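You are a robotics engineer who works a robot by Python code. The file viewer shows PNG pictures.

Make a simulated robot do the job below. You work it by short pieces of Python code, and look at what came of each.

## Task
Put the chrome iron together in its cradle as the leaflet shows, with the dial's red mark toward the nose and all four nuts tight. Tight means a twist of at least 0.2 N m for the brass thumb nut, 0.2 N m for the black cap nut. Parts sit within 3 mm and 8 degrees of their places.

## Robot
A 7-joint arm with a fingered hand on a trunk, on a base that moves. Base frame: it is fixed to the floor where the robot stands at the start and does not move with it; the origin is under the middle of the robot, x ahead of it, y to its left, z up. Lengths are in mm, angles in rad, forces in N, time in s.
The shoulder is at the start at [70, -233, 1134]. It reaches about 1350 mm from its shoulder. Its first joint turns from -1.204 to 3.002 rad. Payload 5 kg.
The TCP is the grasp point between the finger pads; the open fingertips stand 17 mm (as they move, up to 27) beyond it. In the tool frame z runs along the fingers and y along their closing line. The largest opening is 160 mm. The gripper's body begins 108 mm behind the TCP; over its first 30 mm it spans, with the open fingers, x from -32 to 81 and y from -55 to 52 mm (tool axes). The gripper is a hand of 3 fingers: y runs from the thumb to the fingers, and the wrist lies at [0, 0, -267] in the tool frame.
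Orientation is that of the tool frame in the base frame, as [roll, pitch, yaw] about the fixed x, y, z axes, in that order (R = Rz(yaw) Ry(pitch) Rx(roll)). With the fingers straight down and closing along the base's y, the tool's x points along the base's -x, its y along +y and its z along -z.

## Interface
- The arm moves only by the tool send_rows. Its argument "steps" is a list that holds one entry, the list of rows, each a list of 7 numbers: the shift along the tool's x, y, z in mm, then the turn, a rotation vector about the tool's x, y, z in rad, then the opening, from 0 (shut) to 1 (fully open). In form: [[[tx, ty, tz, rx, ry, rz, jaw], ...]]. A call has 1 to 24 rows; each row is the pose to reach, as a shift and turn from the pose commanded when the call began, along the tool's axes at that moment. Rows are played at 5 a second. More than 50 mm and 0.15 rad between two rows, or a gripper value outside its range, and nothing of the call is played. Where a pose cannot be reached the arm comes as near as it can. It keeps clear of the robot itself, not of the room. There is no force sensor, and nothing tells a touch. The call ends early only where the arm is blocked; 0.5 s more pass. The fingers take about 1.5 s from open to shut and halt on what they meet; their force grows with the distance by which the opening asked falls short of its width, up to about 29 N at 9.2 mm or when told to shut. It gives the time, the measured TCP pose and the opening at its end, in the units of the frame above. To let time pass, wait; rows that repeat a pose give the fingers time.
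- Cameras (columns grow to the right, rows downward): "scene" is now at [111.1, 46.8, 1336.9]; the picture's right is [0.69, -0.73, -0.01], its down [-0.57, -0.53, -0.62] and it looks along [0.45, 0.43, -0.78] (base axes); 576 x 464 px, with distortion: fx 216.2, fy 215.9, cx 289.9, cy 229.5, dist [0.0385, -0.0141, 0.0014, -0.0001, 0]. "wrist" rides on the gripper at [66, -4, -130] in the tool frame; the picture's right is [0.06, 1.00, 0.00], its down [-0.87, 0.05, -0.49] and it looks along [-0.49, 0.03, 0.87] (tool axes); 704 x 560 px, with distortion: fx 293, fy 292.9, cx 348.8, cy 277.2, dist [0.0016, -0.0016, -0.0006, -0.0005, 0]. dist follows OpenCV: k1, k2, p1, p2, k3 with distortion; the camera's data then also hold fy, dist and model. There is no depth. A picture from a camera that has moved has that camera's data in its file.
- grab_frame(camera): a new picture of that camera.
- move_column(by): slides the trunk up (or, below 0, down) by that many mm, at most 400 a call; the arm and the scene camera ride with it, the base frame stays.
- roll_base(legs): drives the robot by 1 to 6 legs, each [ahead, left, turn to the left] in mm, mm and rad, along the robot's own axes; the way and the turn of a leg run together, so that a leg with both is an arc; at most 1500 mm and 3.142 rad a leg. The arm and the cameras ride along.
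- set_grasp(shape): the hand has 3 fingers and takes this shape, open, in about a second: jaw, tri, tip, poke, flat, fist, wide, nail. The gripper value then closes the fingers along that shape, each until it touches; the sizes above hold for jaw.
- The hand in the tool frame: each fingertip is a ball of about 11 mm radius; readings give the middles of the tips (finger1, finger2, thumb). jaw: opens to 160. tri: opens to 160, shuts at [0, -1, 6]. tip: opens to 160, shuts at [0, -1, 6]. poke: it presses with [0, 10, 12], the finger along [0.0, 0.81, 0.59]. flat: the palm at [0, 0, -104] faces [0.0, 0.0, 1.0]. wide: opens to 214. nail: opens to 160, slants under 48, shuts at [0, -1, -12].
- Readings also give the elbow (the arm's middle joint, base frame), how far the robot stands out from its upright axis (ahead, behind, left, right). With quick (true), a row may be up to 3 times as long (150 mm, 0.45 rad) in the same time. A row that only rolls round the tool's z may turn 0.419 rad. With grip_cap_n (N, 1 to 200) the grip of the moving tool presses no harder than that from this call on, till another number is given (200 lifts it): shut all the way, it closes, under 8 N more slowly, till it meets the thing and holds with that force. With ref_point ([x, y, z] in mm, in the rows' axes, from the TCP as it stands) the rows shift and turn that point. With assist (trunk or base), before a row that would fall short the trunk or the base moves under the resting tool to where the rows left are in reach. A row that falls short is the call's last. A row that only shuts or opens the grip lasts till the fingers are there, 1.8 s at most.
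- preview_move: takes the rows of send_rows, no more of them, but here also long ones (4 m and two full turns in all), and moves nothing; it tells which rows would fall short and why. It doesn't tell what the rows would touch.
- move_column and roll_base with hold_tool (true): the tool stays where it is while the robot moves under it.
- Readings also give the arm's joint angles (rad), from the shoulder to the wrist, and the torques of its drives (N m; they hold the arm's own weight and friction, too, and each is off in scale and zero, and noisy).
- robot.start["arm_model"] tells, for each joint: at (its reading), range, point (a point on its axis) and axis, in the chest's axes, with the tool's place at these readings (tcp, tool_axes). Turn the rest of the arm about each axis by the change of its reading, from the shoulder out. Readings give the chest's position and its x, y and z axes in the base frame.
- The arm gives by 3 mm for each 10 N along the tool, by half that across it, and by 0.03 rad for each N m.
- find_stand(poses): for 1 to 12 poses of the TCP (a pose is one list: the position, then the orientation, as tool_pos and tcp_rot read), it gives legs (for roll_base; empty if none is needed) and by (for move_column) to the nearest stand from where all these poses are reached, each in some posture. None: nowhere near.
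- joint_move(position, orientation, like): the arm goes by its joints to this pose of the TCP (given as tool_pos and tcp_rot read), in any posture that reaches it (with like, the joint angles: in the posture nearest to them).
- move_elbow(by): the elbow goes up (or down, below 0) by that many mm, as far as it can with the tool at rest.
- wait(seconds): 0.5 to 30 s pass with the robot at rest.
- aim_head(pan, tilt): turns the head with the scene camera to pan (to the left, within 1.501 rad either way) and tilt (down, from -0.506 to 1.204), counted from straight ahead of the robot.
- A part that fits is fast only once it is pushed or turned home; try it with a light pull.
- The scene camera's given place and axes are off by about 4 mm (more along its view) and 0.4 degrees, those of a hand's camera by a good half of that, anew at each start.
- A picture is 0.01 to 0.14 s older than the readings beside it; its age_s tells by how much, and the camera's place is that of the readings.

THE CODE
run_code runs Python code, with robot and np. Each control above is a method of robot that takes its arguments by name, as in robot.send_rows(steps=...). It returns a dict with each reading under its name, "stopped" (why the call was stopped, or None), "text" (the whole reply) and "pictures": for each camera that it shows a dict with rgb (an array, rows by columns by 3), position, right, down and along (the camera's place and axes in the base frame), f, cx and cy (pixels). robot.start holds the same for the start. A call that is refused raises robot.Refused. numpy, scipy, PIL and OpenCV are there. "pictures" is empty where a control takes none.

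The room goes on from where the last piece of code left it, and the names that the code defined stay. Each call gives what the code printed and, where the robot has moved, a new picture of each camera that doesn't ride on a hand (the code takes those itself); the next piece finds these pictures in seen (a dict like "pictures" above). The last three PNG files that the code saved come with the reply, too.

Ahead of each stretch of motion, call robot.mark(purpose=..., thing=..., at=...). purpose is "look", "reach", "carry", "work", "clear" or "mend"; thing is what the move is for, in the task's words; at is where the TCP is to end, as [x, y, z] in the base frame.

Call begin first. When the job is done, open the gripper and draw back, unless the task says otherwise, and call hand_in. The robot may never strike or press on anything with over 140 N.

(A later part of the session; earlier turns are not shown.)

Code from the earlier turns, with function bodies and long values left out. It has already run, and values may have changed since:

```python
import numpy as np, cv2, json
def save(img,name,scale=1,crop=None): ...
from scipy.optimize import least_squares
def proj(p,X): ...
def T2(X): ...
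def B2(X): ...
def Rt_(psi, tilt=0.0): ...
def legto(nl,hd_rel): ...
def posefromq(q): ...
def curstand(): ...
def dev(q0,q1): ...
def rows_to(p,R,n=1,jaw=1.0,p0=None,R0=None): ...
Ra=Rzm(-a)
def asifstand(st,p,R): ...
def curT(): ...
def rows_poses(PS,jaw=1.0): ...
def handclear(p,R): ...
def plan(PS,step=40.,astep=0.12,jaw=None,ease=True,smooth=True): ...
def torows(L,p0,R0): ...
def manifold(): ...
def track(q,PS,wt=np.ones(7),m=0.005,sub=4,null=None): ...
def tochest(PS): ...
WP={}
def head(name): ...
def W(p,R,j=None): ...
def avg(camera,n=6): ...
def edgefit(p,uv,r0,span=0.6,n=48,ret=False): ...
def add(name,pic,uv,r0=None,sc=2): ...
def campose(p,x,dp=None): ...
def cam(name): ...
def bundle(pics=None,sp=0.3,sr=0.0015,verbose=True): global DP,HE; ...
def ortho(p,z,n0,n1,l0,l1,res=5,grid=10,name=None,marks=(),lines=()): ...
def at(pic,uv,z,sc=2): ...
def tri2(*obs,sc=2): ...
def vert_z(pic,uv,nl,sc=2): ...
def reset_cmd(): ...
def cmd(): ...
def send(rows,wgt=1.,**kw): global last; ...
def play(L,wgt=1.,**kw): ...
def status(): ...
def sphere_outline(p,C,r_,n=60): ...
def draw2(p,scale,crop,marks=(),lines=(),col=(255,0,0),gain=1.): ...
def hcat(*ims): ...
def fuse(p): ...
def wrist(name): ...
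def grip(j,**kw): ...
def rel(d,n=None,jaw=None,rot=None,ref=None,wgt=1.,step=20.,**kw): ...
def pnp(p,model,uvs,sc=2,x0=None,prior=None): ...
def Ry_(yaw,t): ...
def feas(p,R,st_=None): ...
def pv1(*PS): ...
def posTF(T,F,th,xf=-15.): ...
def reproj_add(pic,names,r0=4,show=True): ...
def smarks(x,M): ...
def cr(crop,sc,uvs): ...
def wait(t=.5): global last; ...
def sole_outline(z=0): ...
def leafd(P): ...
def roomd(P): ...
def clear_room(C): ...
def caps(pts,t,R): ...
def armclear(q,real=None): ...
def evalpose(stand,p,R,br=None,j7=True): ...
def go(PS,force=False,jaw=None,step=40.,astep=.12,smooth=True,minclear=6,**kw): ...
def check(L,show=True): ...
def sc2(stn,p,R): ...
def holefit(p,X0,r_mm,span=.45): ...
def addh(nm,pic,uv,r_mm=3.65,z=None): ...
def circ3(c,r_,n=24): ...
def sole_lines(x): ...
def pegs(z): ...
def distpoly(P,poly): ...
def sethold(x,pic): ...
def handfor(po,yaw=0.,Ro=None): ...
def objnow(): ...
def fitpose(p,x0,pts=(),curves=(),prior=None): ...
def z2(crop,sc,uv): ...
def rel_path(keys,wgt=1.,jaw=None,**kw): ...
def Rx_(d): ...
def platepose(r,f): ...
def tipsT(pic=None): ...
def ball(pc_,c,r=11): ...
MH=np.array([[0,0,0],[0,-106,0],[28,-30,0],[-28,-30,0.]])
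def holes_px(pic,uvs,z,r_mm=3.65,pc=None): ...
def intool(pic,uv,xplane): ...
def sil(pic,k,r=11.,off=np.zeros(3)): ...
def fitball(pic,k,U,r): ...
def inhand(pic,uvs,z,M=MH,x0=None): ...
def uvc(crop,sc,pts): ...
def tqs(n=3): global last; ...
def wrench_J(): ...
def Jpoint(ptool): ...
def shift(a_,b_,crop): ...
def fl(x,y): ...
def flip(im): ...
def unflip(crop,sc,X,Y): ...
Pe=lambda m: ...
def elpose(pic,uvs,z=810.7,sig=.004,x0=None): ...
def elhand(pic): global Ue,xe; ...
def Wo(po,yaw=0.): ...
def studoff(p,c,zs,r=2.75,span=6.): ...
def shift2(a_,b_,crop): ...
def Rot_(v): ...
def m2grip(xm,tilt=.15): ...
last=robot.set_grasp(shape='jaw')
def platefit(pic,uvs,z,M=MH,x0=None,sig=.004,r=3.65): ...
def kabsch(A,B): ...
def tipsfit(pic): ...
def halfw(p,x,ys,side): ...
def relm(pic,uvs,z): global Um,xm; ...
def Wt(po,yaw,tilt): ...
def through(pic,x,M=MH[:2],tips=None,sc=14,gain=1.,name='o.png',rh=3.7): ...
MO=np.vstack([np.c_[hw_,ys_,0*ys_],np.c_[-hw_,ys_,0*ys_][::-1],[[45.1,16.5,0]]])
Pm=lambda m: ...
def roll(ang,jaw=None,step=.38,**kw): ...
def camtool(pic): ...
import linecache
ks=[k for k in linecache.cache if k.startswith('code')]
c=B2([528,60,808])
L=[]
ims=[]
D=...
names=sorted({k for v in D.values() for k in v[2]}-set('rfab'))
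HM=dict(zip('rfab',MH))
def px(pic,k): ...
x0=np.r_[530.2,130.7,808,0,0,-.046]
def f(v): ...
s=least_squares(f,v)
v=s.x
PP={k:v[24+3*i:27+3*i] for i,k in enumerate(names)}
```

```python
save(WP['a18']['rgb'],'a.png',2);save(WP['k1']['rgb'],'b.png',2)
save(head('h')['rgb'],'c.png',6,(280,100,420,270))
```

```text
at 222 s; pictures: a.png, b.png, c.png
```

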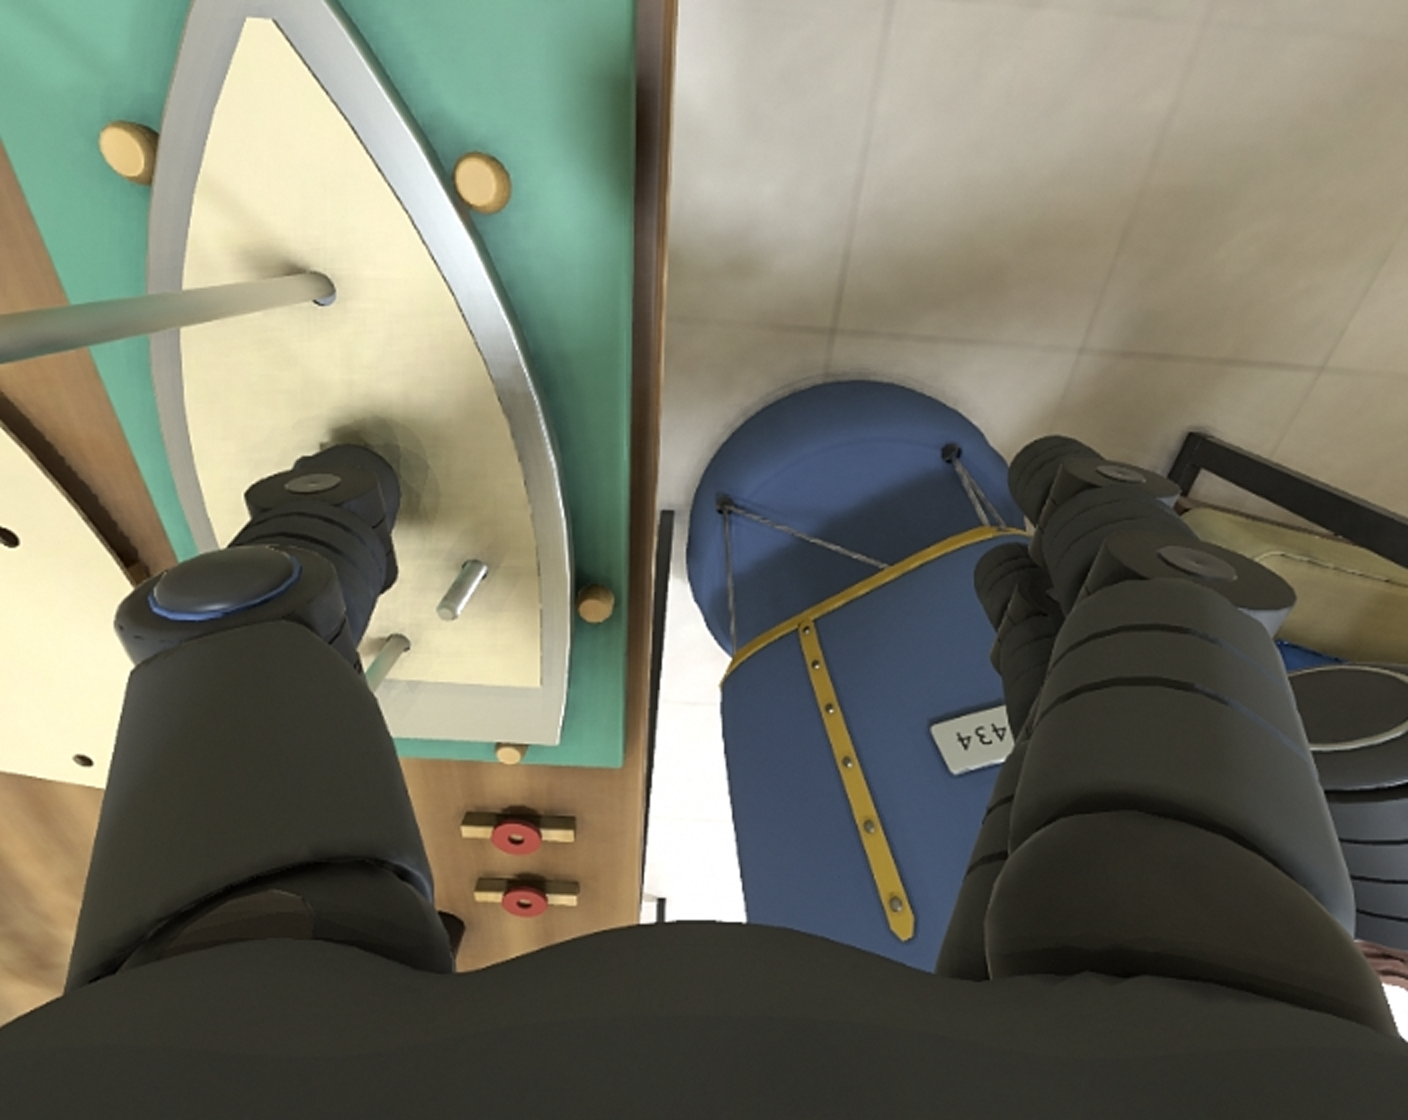

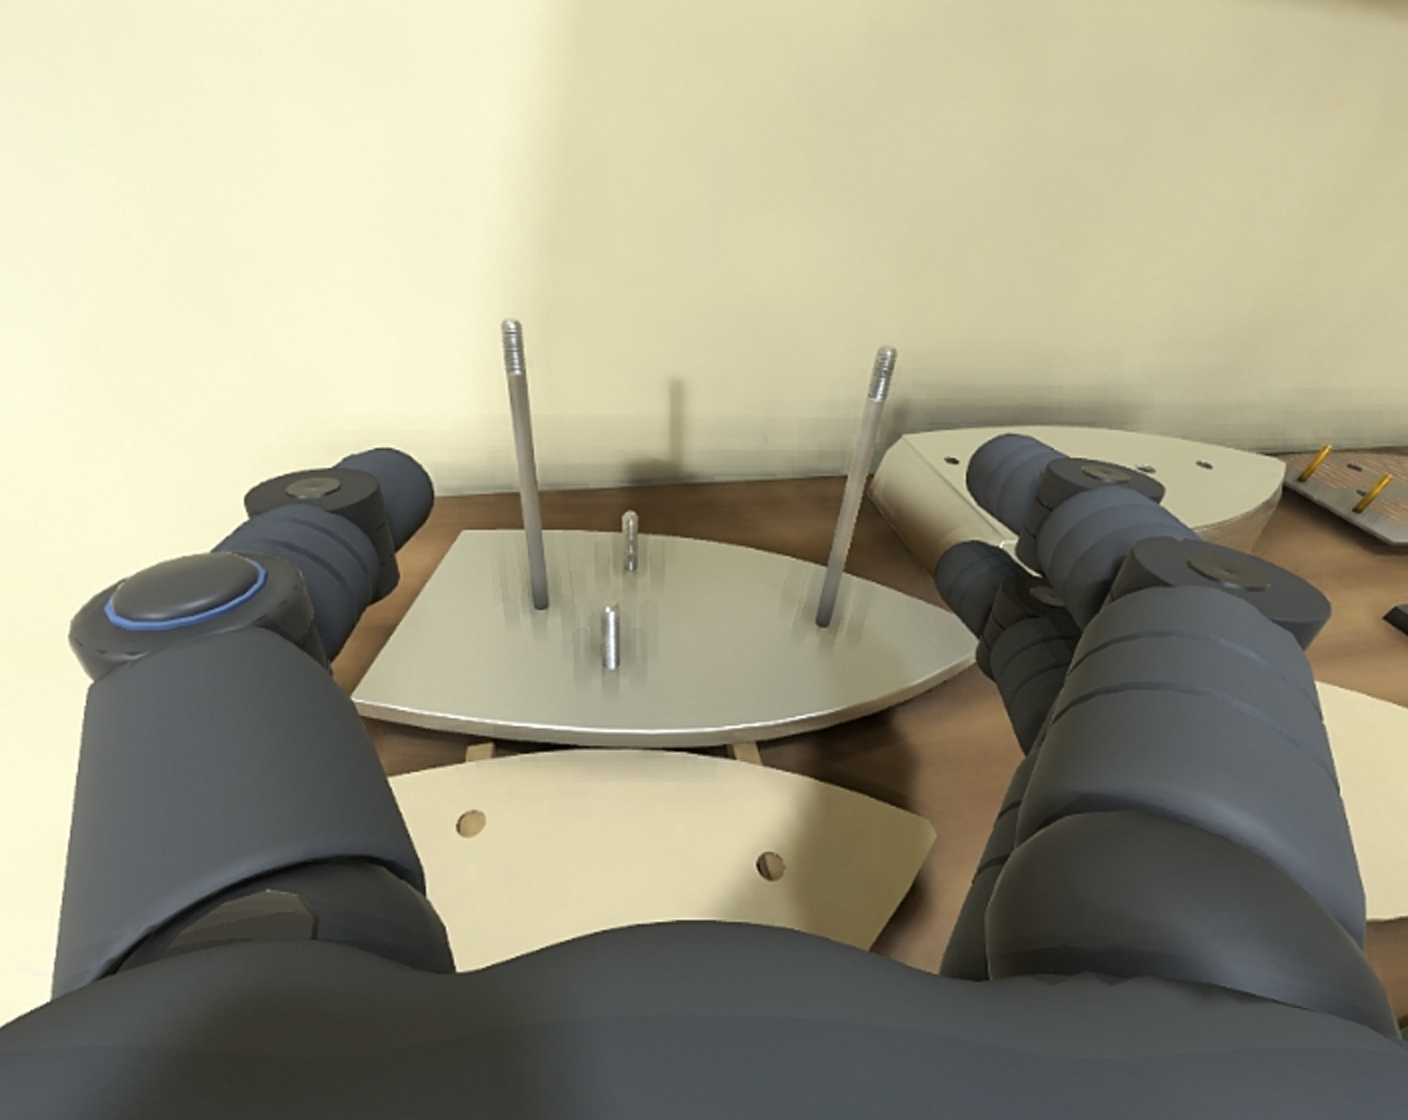

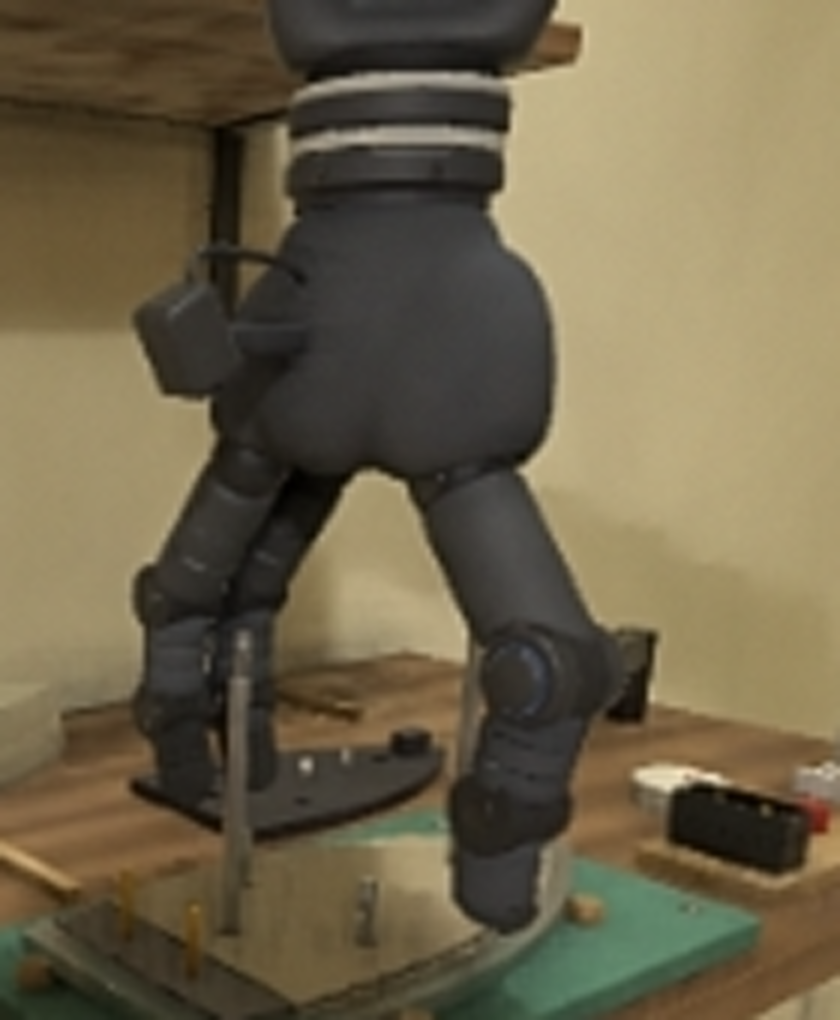

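```python
for pic,U in (('a18',[(1122,471),(1197,562),(313,483),(222,585)]),('k1',[(1106,472),(1227,571),(312,487),(185,592)]),('m22',[(1055,467),(1208,565),(380,492),(183,590)]),('m16',[(982,458),(1146,549),(453,495),(238,578)])):
    print(pic,WP[pic]['tips'].round().tolist(),[intool(pic,u,x).round(1).tolist() for u,x in zip(U,(27,28.5,13.5,17))])
for k in ('e4','e7','e8','e9'): print(k,T2(WP[k]['tp']).round(1),(Ra.T@WP[k]['tR']).round(2).tolist(),WP[k]['tips'].tolist())
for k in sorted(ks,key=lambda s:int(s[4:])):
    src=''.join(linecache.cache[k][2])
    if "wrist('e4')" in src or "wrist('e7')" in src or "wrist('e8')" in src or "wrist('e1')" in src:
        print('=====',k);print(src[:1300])
```

```text
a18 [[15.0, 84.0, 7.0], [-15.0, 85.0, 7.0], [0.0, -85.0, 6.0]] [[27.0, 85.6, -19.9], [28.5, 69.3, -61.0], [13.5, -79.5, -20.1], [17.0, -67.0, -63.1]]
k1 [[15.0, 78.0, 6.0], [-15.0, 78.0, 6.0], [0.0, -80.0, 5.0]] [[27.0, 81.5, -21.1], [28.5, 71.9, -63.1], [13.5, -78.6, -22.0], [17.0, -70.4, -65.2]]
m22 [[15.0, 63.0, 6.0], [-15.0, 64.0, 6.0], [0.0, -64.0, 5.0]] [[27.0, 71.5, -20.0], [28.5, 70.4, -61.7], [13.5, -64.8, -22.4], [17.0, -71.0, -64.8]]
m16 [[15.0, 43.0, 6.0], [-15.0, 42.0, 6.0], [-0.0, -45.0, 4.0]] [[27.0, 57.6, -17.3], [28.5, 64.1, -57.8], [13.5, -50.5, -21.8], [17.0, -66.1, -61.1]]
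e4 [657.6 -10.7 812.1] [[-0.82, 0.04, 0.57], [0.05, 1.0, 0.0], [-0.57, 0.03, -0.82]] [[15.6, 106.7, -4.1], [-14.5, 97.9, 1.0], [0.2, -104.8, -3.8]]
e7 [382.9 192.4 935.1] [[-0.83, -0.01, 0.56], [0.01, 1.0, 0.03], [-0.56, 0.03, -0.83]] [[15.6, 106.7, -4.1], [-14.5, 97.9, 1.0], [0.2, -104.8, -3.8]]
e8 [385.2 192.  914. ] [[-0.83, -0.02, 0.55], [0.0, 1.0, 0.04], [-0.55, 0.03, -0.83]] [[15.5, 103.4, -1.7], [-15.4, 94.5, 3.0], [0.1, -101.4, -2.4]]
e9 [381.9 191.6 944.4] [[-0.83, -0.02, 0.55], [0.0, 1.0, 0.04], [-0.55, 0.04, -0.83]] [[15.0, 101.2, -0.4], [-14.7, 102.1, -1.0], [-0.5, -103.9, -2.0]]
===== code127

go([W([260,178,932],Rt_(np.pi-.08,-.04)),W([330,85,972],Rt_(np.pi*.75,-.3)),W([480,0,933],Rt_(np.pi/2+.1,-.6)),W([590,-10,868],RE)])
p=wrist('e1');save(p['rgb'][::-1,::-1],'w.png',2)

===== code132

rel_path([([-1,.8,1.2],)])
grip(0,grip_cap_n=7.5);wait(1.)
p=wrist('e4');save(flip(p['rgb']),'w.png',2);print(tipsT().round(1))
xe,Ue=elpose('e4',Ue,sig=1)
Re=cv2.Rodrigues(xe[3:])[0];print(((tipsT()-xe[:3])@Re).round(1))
at 222 s; pictures: none, as the robot has not moved
```

```python
FY=[11,43,63,78,85,91,120]
def handpts(y1,y2,yt,zt=6.):
    out=[]
    def chain(x,s,y,th):
        dip=np.interp(y,FY,[30,57.6,71.5,81.5,85.6,88,105] if not th else [24,49,64,77,80,84,105]);pip=np.interp(y,FY,[50,64,70.4,72,69.5,67,78]);pz=np.interp(y,FY,[-52,-58,-62,-63,-61,-60,-70])
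        P=np.array([[x,s*y,zt],[x,s*dip,-20],[x,s*pip,pz-(3 if th else 0)],[x,s*33,-105]]);r=[11.8,14.5,17.5,17] if th else [10.3,12.5,14,14]
        for i in range(3):
            for u in np.linspace(0,1,6): out.append(np.r_[P[i]+(P[i+1]-P[i])*u,r[i]+(r[i+1]-r[i])*u])
    chain(15,1,y1,0);chain(-15,1,y2,0);chain(0,-1,yt,1)
    out+=[[0,-20,-138,36],[0,20,-138,36],[64,-4,-132,22],[0,0,-180,33],[0,0,-220,36],[0,0,-267,39]]
    return np.array(out,float)
POSTS={'rear':(383.1,252.2,921.3,3),'front':(382.9,146,921.3,3),'sfar':(411.6,221.6,844,3),'snear':(355.8,221.8,844,3),'tfar':(400,279.5,845.5,2),'tnear':(368.5,279.5,845.5,2),'hpost1':(504,-73,853,12),'hpost2':(525,-170,853,12)}
def postclear(p,R,ys,posts=None):
    H=handpts(*ys);X=H[:,:3]@R.T+p;o={}
    for k,(n,l,z,r) in (posts or POSTS).items():
        d=np.sqrt(np.maximum(np.hypot(X[:,0]-n,X[:,1]-l)-r,0)**2+np.maximum(X[:,2]-z,0)**2)-H[:,3];i=d.argmin();o[k]=(round(float(d[i]),1),int(i))
    return o
def pathclear(PS,posts=None,**kw):
    L=plan(PS,**kw);o={}
    for i,(p,R,j) in enumerate(L):
        y=11+80*j
        for k,v in postclear(T2(p),Ra.T@R,(y,y,y),posts).items():
            if k not in o or v[0]<o[k][0]:o[k]=(v[0],v[1],i)
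    print({k:v for k,v in o.items() if v[0]<30});check(L);return L
XP=np.r_[530.7,130.3,807.2,0,0,-.048]
def ppgrip(x,th,dz=0.,pen=0.):
    R=Rot_(x[3:]);return posTF(x[:3]+R@[0,-136-11.8+pen,11.8+dz],x[:3]+R@[0,15+10.3-pen,3.3+dz],th,xf=15.)
for th in(-.55,-.6,-.7,-.8):
    pg,Rg,op=ppgrip(XP,th);print(th,pg.round(1),Rg[:,2].round(2),round(op,1),feas(pg,Rg))
    for h in(16,22):
        pg,Rg,op=ppgrip(np.r_[383.1,252.2,830.8+h,0,0,0],th,-2,2);print('   ',h,{k:v for k,v in postclear(pg,Rg,(84,81,85)).items() if v[0]<15},feas(pg,Rg)[:70])
```

```text
-0.55 [531.4  69.5 823.2] [ 0.52 -0.06 -0.85] 150.7 n17 best 0.52 q[ 2.44  0.43 -1.92  1.85 -0.9   0.41  0.84] room 109 self 130
    16 {'rear': (-1.8, 28), 'tfar': (5.2, 0), 'tnear': (1.8, 1)} n6 best 0.34 q[ 2.49  0.6  -1.62  2.17 -1.08  0.46  1.02] room 227 sel
    22 {'rear': (-1.8, 28), 'tfar': (7.3, 0), 'tnear': (5.3, 0)} n7 best 0.35 q[ 2.52  0.6  -1.65  2.16 -1.05  0.48  1.02] room 233 sel
-0.6 [531.   69.5 823.4] [ 0.56 -0.06 -0.82] 150.7 n17 best 0.55 q[ 2.41  0.47 -1.87  1.88 -0.91  0.34  0.84] room 123 self 135
    16 {'rear': (-0.1, 28), 'tfar': (5.2, 0), 'tnear': (1.5, 1)} n6 best 0.32 q[ 2.4   0.63 -1.51  2.2  -1.14  0.4   1.02] room 223 sel
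    22 {'rear': (-0.1, 28), 'tfar': (7.3, 0), 'tnear': (5.3, 0)} n6 best 0.32 q[ 2.43  0.63 -1.53  2.19 -1.12  0.41  1.02] room 229 sel
-0.7 [530.1  69.6 823.7] [ 0.64 -0.06 -0.76] 150.7 n16 best 0.56 q[ 2.35  0.53 -1.8   1.94 -0.91  0.23  0.84] room 150 self 144
    16 {'rear': (2.4, 26), 'tfar': (5.2, 0), 'tnear': (1.0, 1)} n5 best 0.26 q[ 2.38  0.68 -1.48  2.26 -1.09  0.31  1.05] room 216 sel
    22 {'rear': (2.4, 26), 'tfar': (7.3, 0), 'tnear': (5.2, 1)} n5 best 0.26 q[ 2.4   0.68 -1.5   2.25 -1.08  0.32  1.05] room 221 sel
-0.8 [529.2  69.7 823.9] [ 0.72 -0.06 -0.7 ] 150.7 n16 best 0.51 q[ 2.22  0.59 -1.65  2.   -0.95  0.1   0.81] room 141 self 155
    16 {'rear': (4.4, 26), 'tfar': (5.2, 0), 'tnear': (0.2, 2)} n4 best 0.20 q[ 2.43  0.73 -1.56  2.32 -0.97  0.22  1.07] room 209 sel
    22 {'rear': (4.4, 26), 'tfar': (7.3, 0), 'tnear': (4.7, 1)} n4 best 0.21 q[ 2.21  0.7  -1.27  2.3  -1.2   0.2   1.05] room 214 sel
at 222 s; pictures: none, as the robot has not moved
```

```python
pg,Rg,op=ppgrip(XP,-.7)
p0=T2(curT()[0]);R0=Ra.T@curT()[1]
PS=[W(p0+[0,0,50],R0,.8),W([395,195,955],Rt_(.15,0),.95),W([450,130,960],Rt_(.9,-.35),1.),W([490,76,905],Rt_(np.pi/2-.15,-.66),1.),W(pg-25*Rg[:,2]+[0,0,12],Rg,1.)]
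L=pathclear(PS,astep=.14)
```

```text
{'hpost1': (29.6, 36, 15)}
rows 16 err 0.0 clear min 61 end 61 q end [ 2.65  0.45 -2.15  1.97 -0.56  0.35  0.97] | every row is in reach
at 222 s; pictures: scene
```

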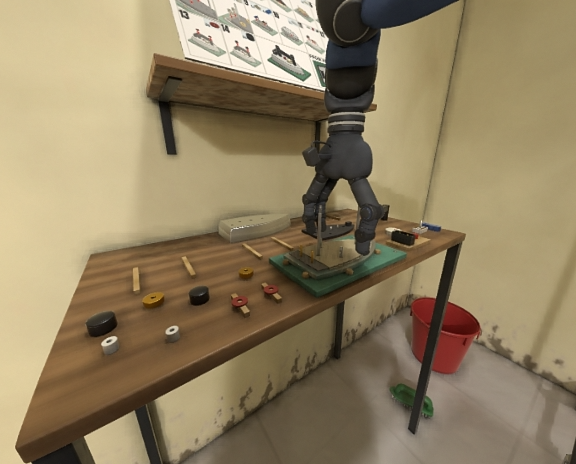

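```python
robot.mark(purpose='reach',thing='black pressure plate',at=B2(pg).tolist())
go(PS,astep=.14)
p=camtool('p1') if wrist('p1') else None
PO=np.array([[44.2,15,0],[45.3,0,0],[45.9,-20,0],[45.8,-40,0],[43.8,-60,0],[39.6,-80,0],[33,-100,0],[23.3,-120,0],[14.5,-135,0],[2.5,-152.6,0]]);PO=np.vstack([PO,PO[::-1]*[-1,1,1],PO[:1]])
LUG=np.array([[5.5,-118.5,11],[5.5,-136,11],[-5.5,-136,11],[-5.5,-118.5,11],[5.5,-118.5,11]]);PINS=np.array([[0,-57,9],[0,-83,9.]])
def showpp(pic,x,crop=(130,60,580,400),sc=3,name='a.png',extra=[],fl_=True):
    im=draw2(camtool(pic),sc,crop,marks=np.vstack([smarks(x,MH),smarks(x,PINS)]),lines=[smarks(x,PO),smarks(x,LUG)]+extra,gain=1.5);save(flip(im) if fl_ else im,name)
showpp('p1',XP)
```

```text
rows 16 err 0.0 clear min 61 end 61 q end [ 2.65  0.45 -2.15  1.97 -0.56  0.35  0.97] | every row is in reach
t 226.1 tcp [513.7  70.9 855.7] z [ 0.642 -0.061 -0.764] y [0.109 0.994 0.012] meas-cmd [-0.4 -0.6  0.2] [ 0.8 -2.  -4.1] open 158.8 
   q [2.505, 0.511, -1.93, 1.95, -0.792, 0.314, 0.894] tq [39.22, -3.31, 16.49, -12.43, 1.44, -0.87, -0.04] clear 63
at 226 s; pictures: scene, a.png
```

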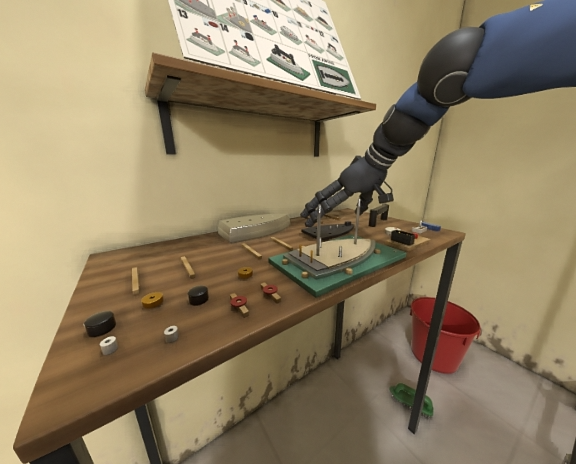

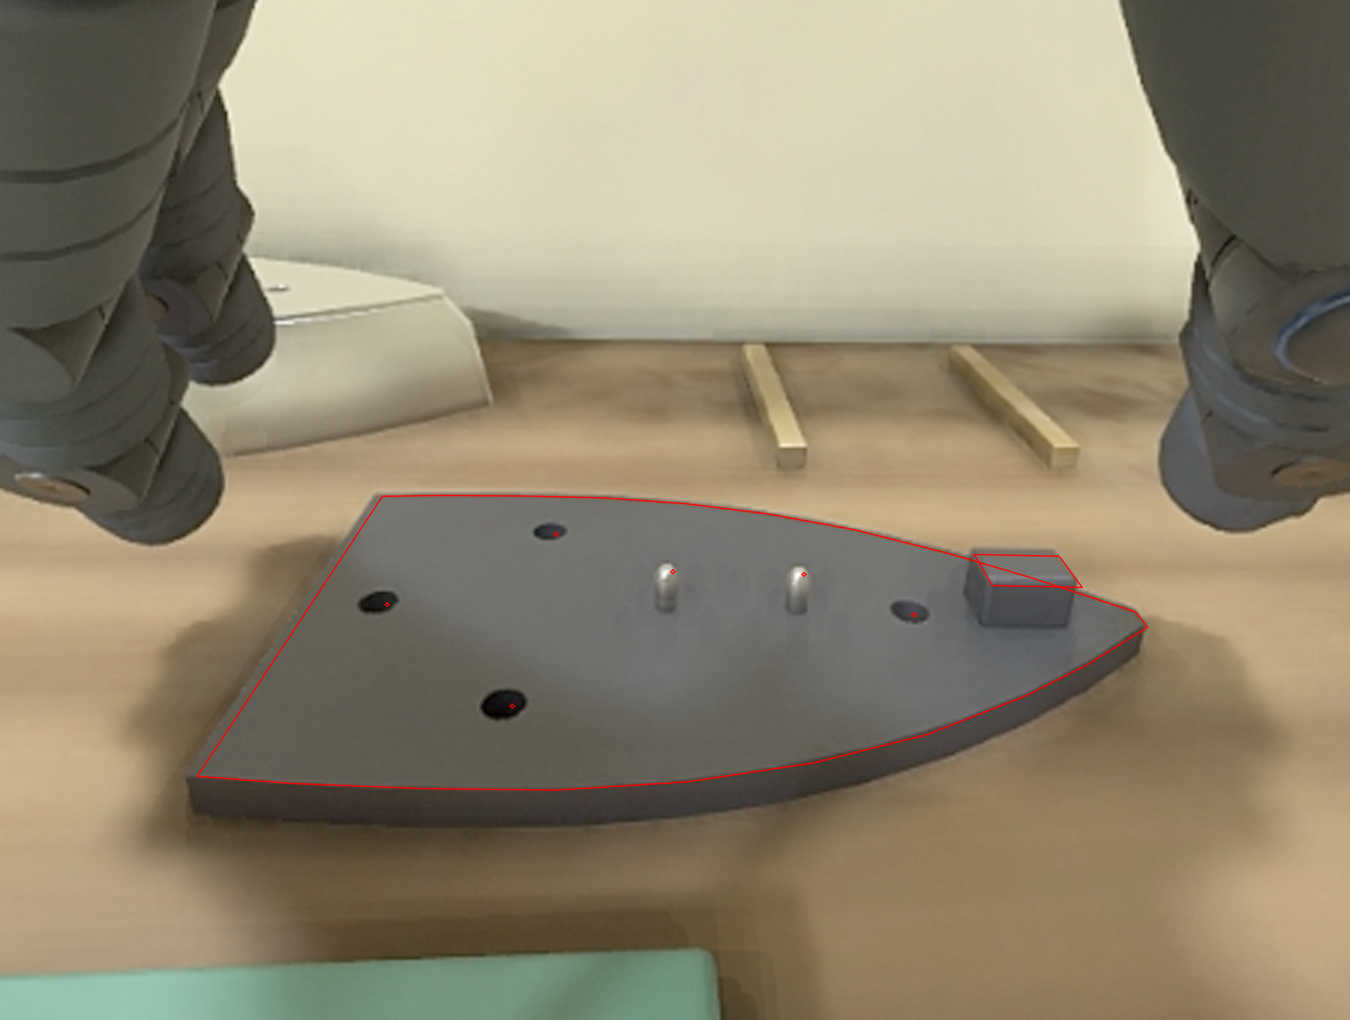

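```python
def ppfit(pic,x,sig=.006,extra=None,show=True):
    pc=camtool(pic)
    for it in range(2):
        uv=[(proj(pc,X)+.5)*2-.5 for X in smarks(x,MH)]
        U=holes_px(pic,uv,x[2],3.6,pc=pc)
        M=MH;UU=U
        if extra is not None: M=np.vstack([MH,extra[0]]);UU=np.vstack([U,extra[1]])
        x,e=pnp(pc,M,UU,x0=x,prior=lambda x:x[3:5]/sig*.3)
    Tt=(tipsT(pic)-x[:3])@Rot_(x[3:])
    if show: print(pic,x.round(3),round(e,2),'tips in plate',Tt.round(1).tolist())
    return x
def unfl(pts,crop,sc):
    w=(crop[2]-crop[0])*sc;h=(crop[3]-crop[1])*sc
    return np.array([((np.array([w-1-u,h-1-v])+.5)/sc+crop[:2])*2-.5 for u,v in pts])
U=unfl([(378,602),(909,611),(549,531),(503,703)],(130,60,580,400),3)
x,e=pnp(camtool('p1'),MH,U,x0=XP,prior=lambda x:x[3:5]/.02);print(x.round(3),e)
xp=ppfit('p1',x);showpp('p1',xp)
```

```text
[529.677 131.63  808.519  -0.001   0.001  -0.046] 0.11090281131453139
p1 [529.574 131.598 808.572  -0.001   0.     -0.046] 0.07 tips in plate [[-14.3, 29.2, 33.1], [8.6, 27.0, 54.0], [-15.3, -153.8, 42.6]]
at 226 s; pictures: a.png
```

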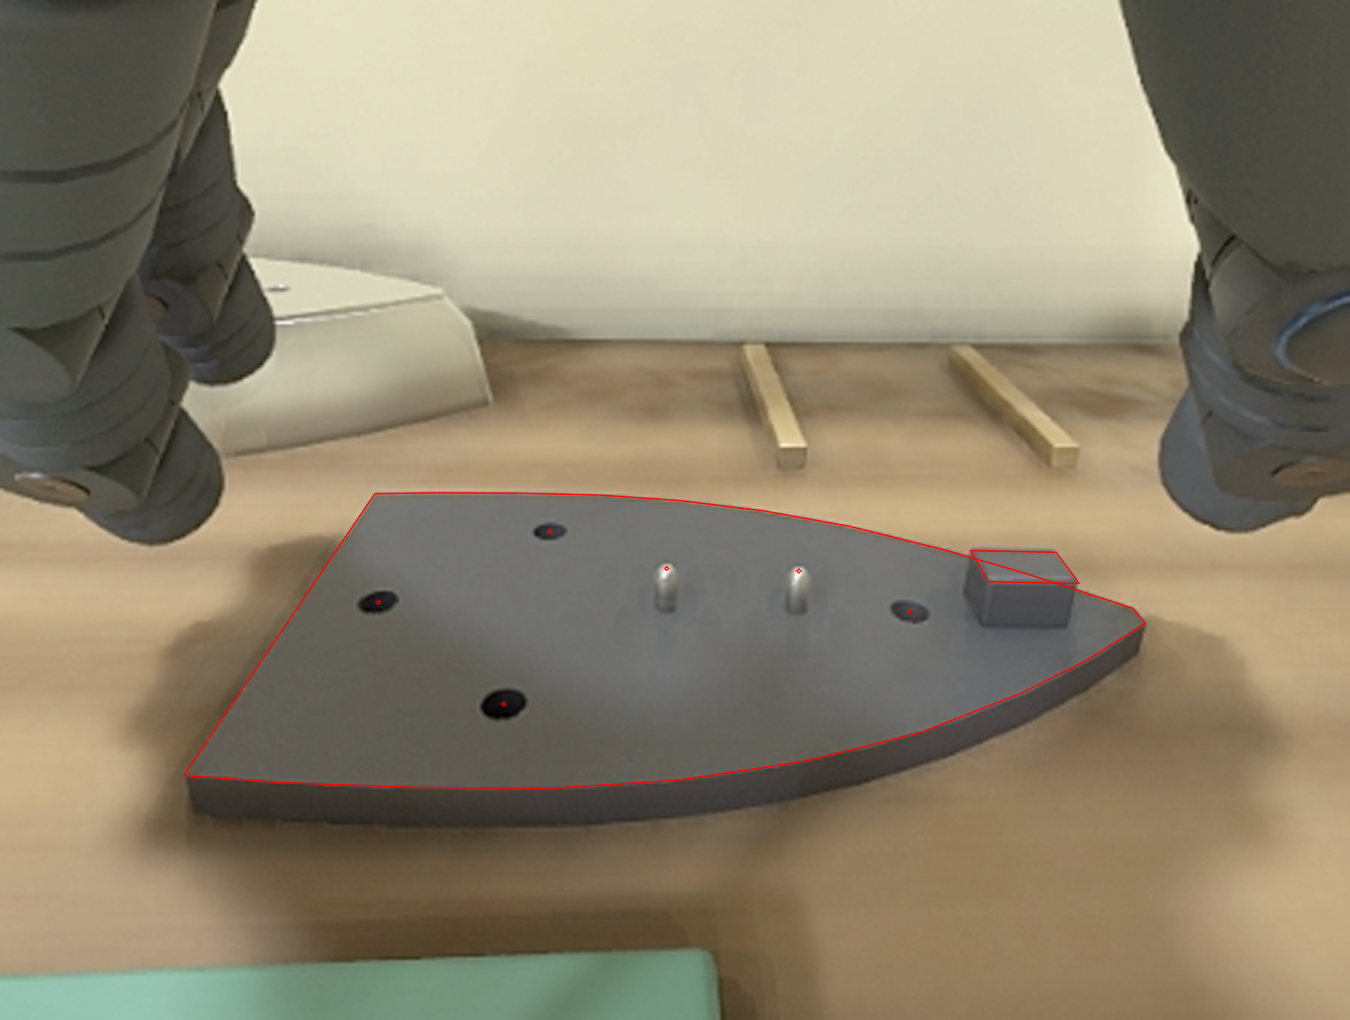

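```python
pg,Rg,op=ppgrip(xp,-.7,dz=1.)
go([W(pg+[-2,0,12],Rg),W(pg,Rg)],step=13)
wrist('p2');xp=ppfit('p2',xp);showpp('p2',xp,crop=(100,130,600,400),sc=3)
```

```text
rows 4 err 0.0 clear min 34 end 34 q end [ 2.47  0.49 -1.94  1.96 -0.77  0.27  0.9 ] | every row is in reach
t 227.1 tcp [529.3  71.6 826.7] z [ 0.643 -0.055 -0.764] y [0.101 0.995 0.013] meas-cmd [-0.2  0.1  0.7] [ 1.6 -2.3  1.4] open 158.8 
   q [2.459, 0.496, -1.932, 1.955, -0.777, 0.267, 0.888] tq [41.31, -2.61, 16.7, -11.18, 1.47, -0.87, -0.05] clear 34 
p2 [530.012 130.949 807.874  -0.      0.001  -0.047] 0.06 tips in plate [[-0.0, 31.3, 5.0], [22.8, 29.3, 25.8], [0.6, -151.8, 14.2]]
at 227 s; pictures: scene, a.png
```

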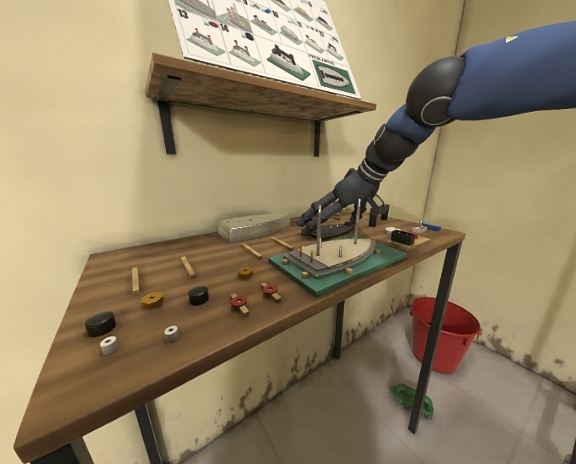

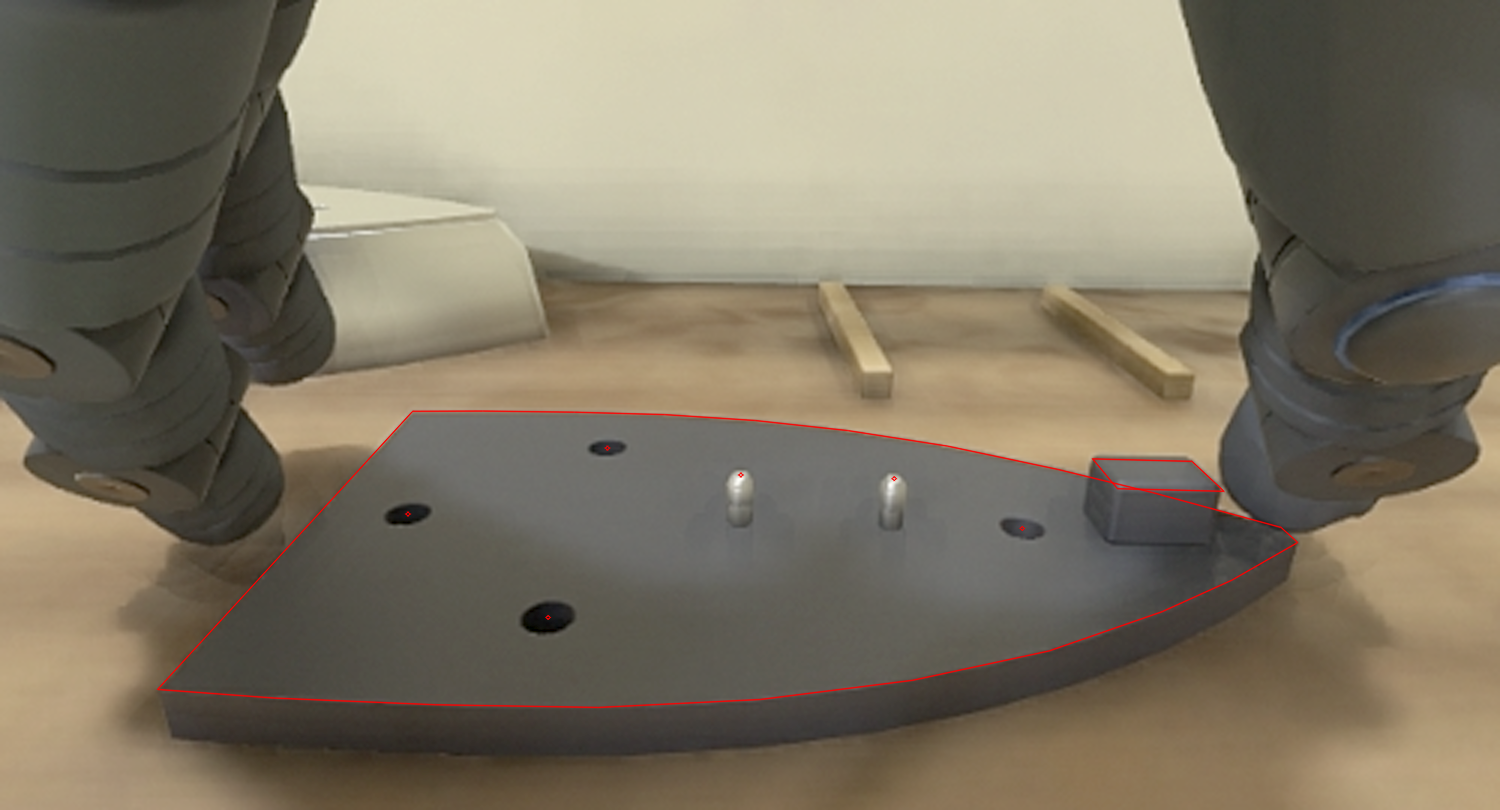

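```python
rel_path([([-.3,-.9,-2.],None,None,1.)])
grip(.91,grip_cap_n=4);
wrist('p3');xp=ppfit('p3',xp);print(last['fingertips'])
rel_path([([0,0,-2.],),([0,0,-4.],),([0,0,-5.],)],wgt=.1,grip_cap_n=4)
wrist('p4');xp=ppfit('p4',xp);print(last['fingertips']);showpp('p4',xp,crop=(100,130,600,400),sc=3)
```

```text
t 227.8 tcp [529.4  71.5 823.5] z [ 0.643 -0.056 -0.764] y [0.1   0.995 0.012] meas-cmd [ 0.2  0.8 -0.4] [-0.1 -2.   1.9] open 158.8 
   q [2.457, 0.497, -1.934, 1.958, -0.777, 0.262, 0.887] tq [40.05, -2.81, 15.96, -10.79, 1.28, -0.74, -0.01] clear 31 
opening 149.8 tips [[14.9, 84.0, 6.9], [-15.1, 82.0, 6.4], [0.3, -85.7, 5.8]]
p3 [529.539 131.911 807.376   0.      0.001  -0.048] 0.05 tips in plate [[-1.1, 23.9, 3.2], [21.3, 20.3, 22.9], [-0.2, -146.3, 10.8]]
[[14.9, 84.0, 6.9], [-15.1, 82.0, 6.4], [0.3, -85.7, 5.8]]
t 229.6 tcp [527.9  71.5 823.6] z [ 0.645 -0.054 -0.762] y [0.104 0.994 0.017] meas-cmd [-1.3  0.7  4.7] [ 4.6 -5.5 -1.4] open 149.7 
   q [2.452, 0.499, -1.932, 1.957, -0.775, 0.264, 0.888] tq [32.7, -7.09, 12.31, -5.99, 0.57, 0.53, -0.28] clear 31 
p4 [529.644 131.919 807.129  -0.002  -0.     -0.049] 0.1 tips in plate [[-1.1, 24.0, 3.1], [21.3, 20.4, 22.8], [0.0, -146.1, 10.1]]
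[[14.9, 84.0, 6.9], [-15.1, 82.0, 6.4], [0.3, -85.7, 5.8]]
at 230 s; pictures: scene, a.png
```

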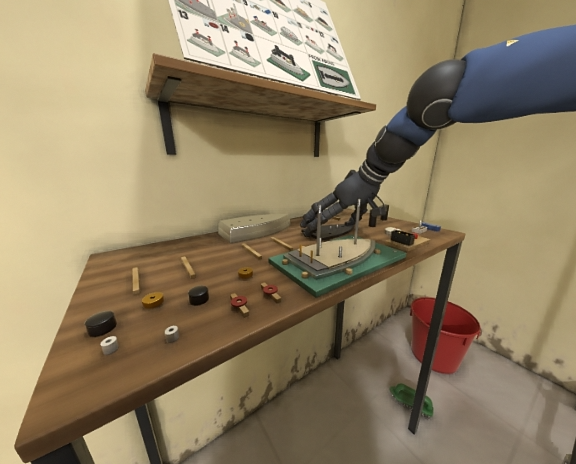

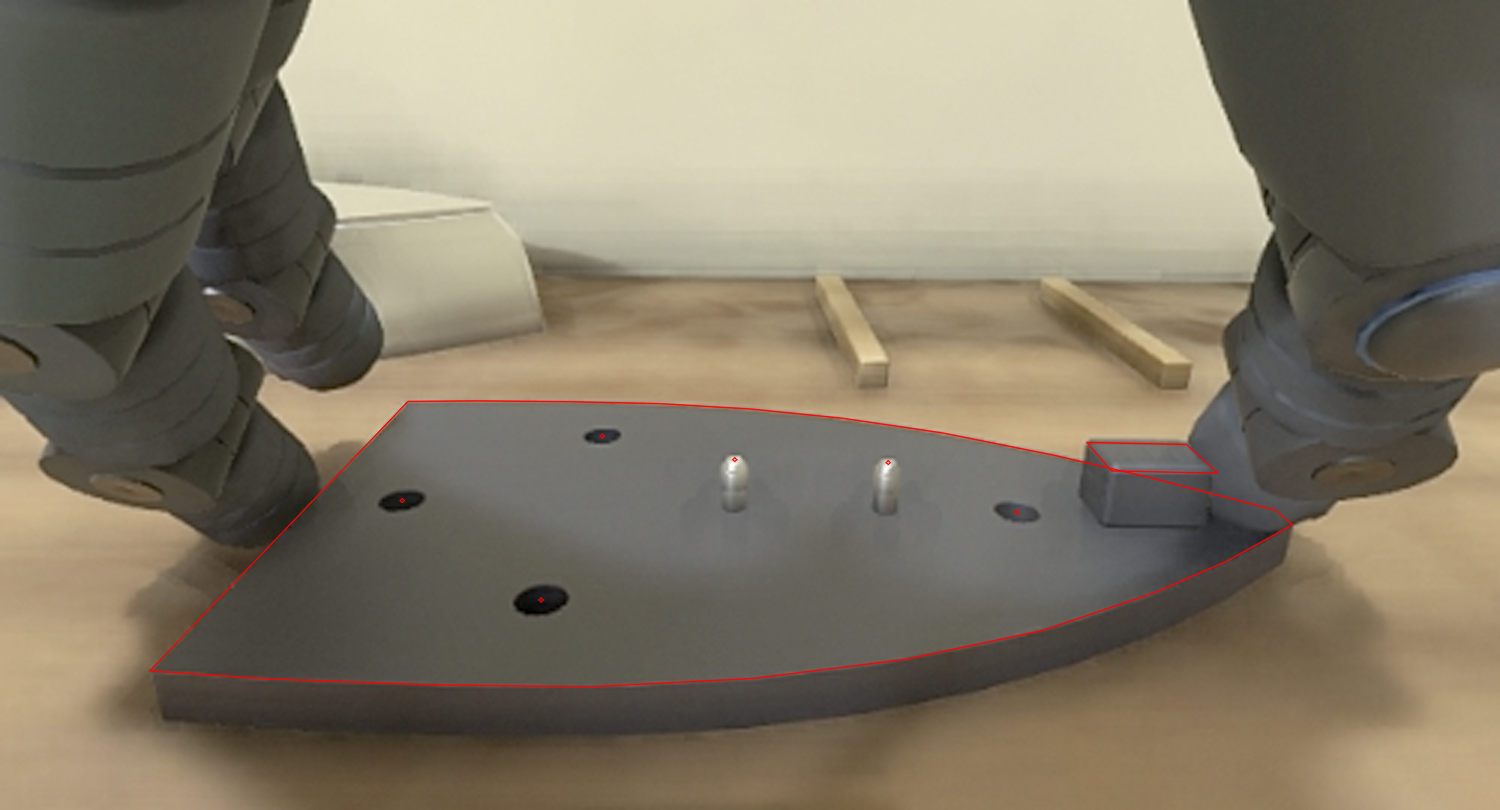

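```python
grip(.885,grip_cap_n=15)
wrist('p5');xp=ppfit('p5',xp)
robot.mark(purpose='carry',thing='black pressure plate',at=B2([383,190,950]).tolist())
rel_path([([0,0,z],) for z in (2,4,6,8,11,14)],grip_cap_n=15)
wrist('p6');print(last['fingertips']);showpp('p6',xp+[0,0,9,0,0,0],crop=(100,130,600,400),sc=3)
```

```text
opening 144.4 tips [[15.3, 84.9, 5.4], [-15.3, 71.2, 9.3], [-0.3, -81.9, 5.5]]
p5 [533.378 132.125 804.543  -0.008  -0.03   -0.066] 1.51 tips in plate [[-4.1, 23.0, 8.7], [21.7, 8.0, 24.4], [1.9, -144.3, 14.8]]
t 232.0 tcp [530.   69.6 832.6] z [ 0.643 -0.057 -0.763] y [0.104 0.995 0.013] meas-cmd [ 0.7 -1.  -0.4] [ 1.1 -2.4 -1.4] open 140.9 
   q [2.468, 0.494, -1.937, 1.948, -0.773, 0.276, 0.887] tq [39.98, -3.73, 16.61, -10.68, 1.77, -0.42, -0.11] clear 40 
[[15.6, 76.1, 7.7], [-14.5, 76.5, 8.4], [0.0, -80.2, 6.1]]
at 232 s; pictures: scene, a.png
```

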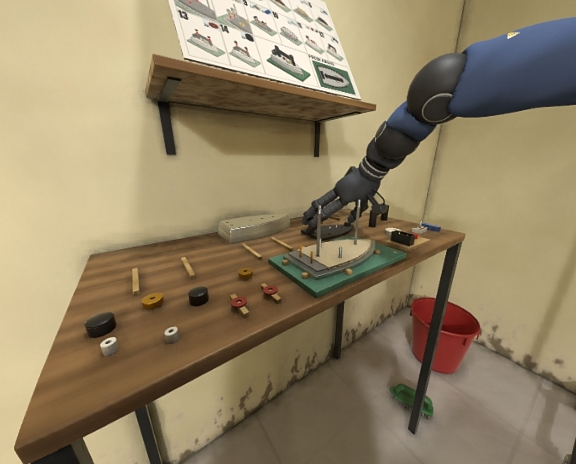

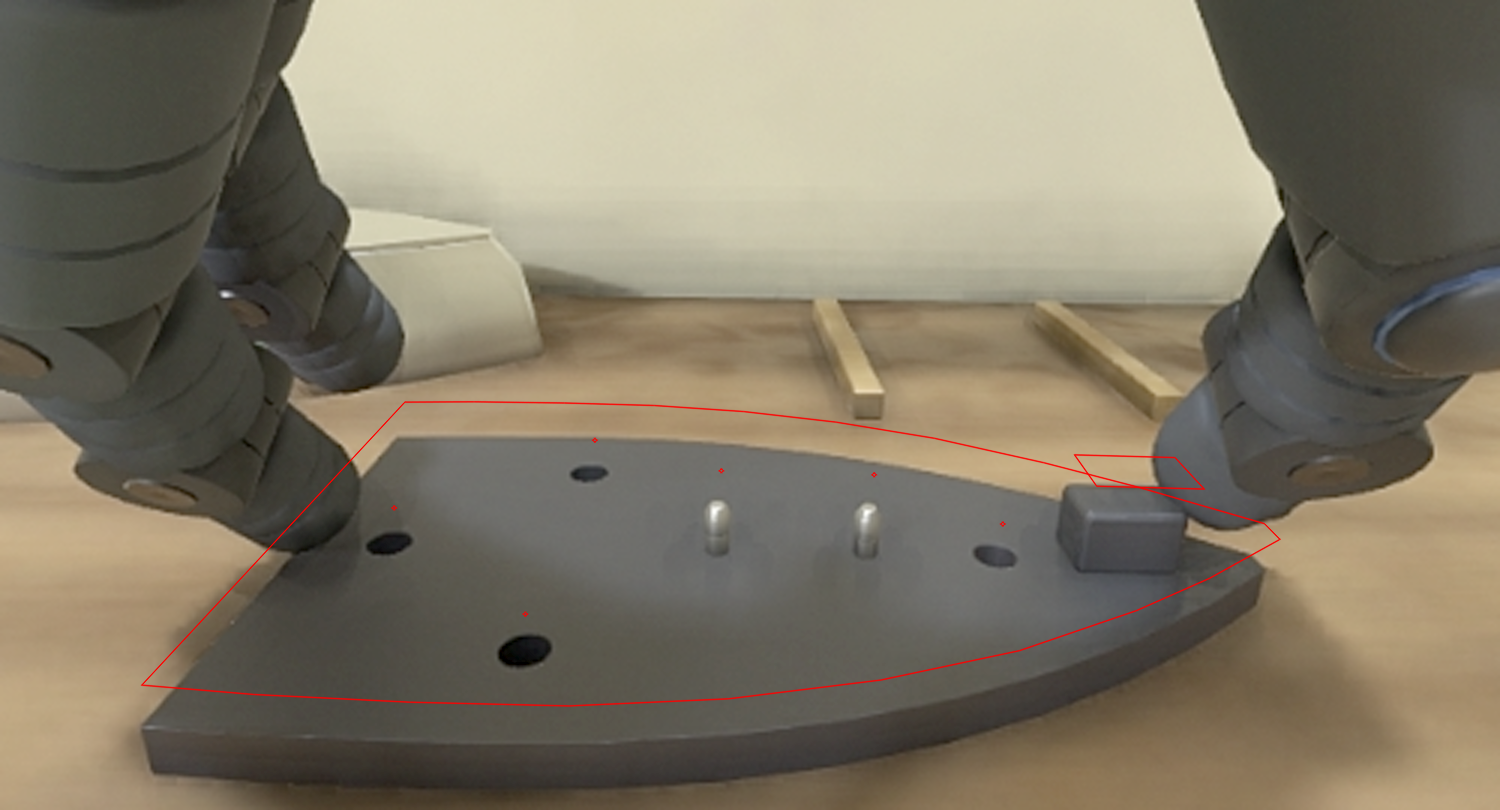

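```python
cr=(100,130,600,400)
U=unfl([(389,543),(995,555),(589,473),(524,650)],cr,3)
x,e=pnp(camtool('p6'),MH,U,x0=XP,prior=lambda x:x[3:5]/.02);xp6=ppfit('p6',x)
x5=ppfit('p5',np.r_[xp6[:2]+[0,0],807.2,xp6[3:]]);x5=ppfit('p5',x5)
save(np.vstack([flip(draw2(WP[k],3,(100,180,600,330),gain=1.5)) for k in('p4','p5','p6')]),'a.png')
```

```text
p6 [531.15  132.799 807.791  -0.     -0.     -0.045] 0.05 tips in plate [[-0.8, 13.4, 9.9], [22.6, 12.2, 28.8], [0.9, -143.4, 19.1]]
p5 [529.957 132.299 809.751   0.023   0.043  -0.058] 2.15 tips in plate [[-0.9, 23.2, 2.6], [23.5, 8.5, 20.6], [3.1, -143.9, 13.9]]
p5 [528.708 131.964 811.336   0.025   0.015  -0.058] 1.28 tips in plate [[0.4, 23.6, 1.0], [25.3, 8.9, 18.4], [4.7, -143.5, 12.6]]
at 232 s; pictures: a.png
```

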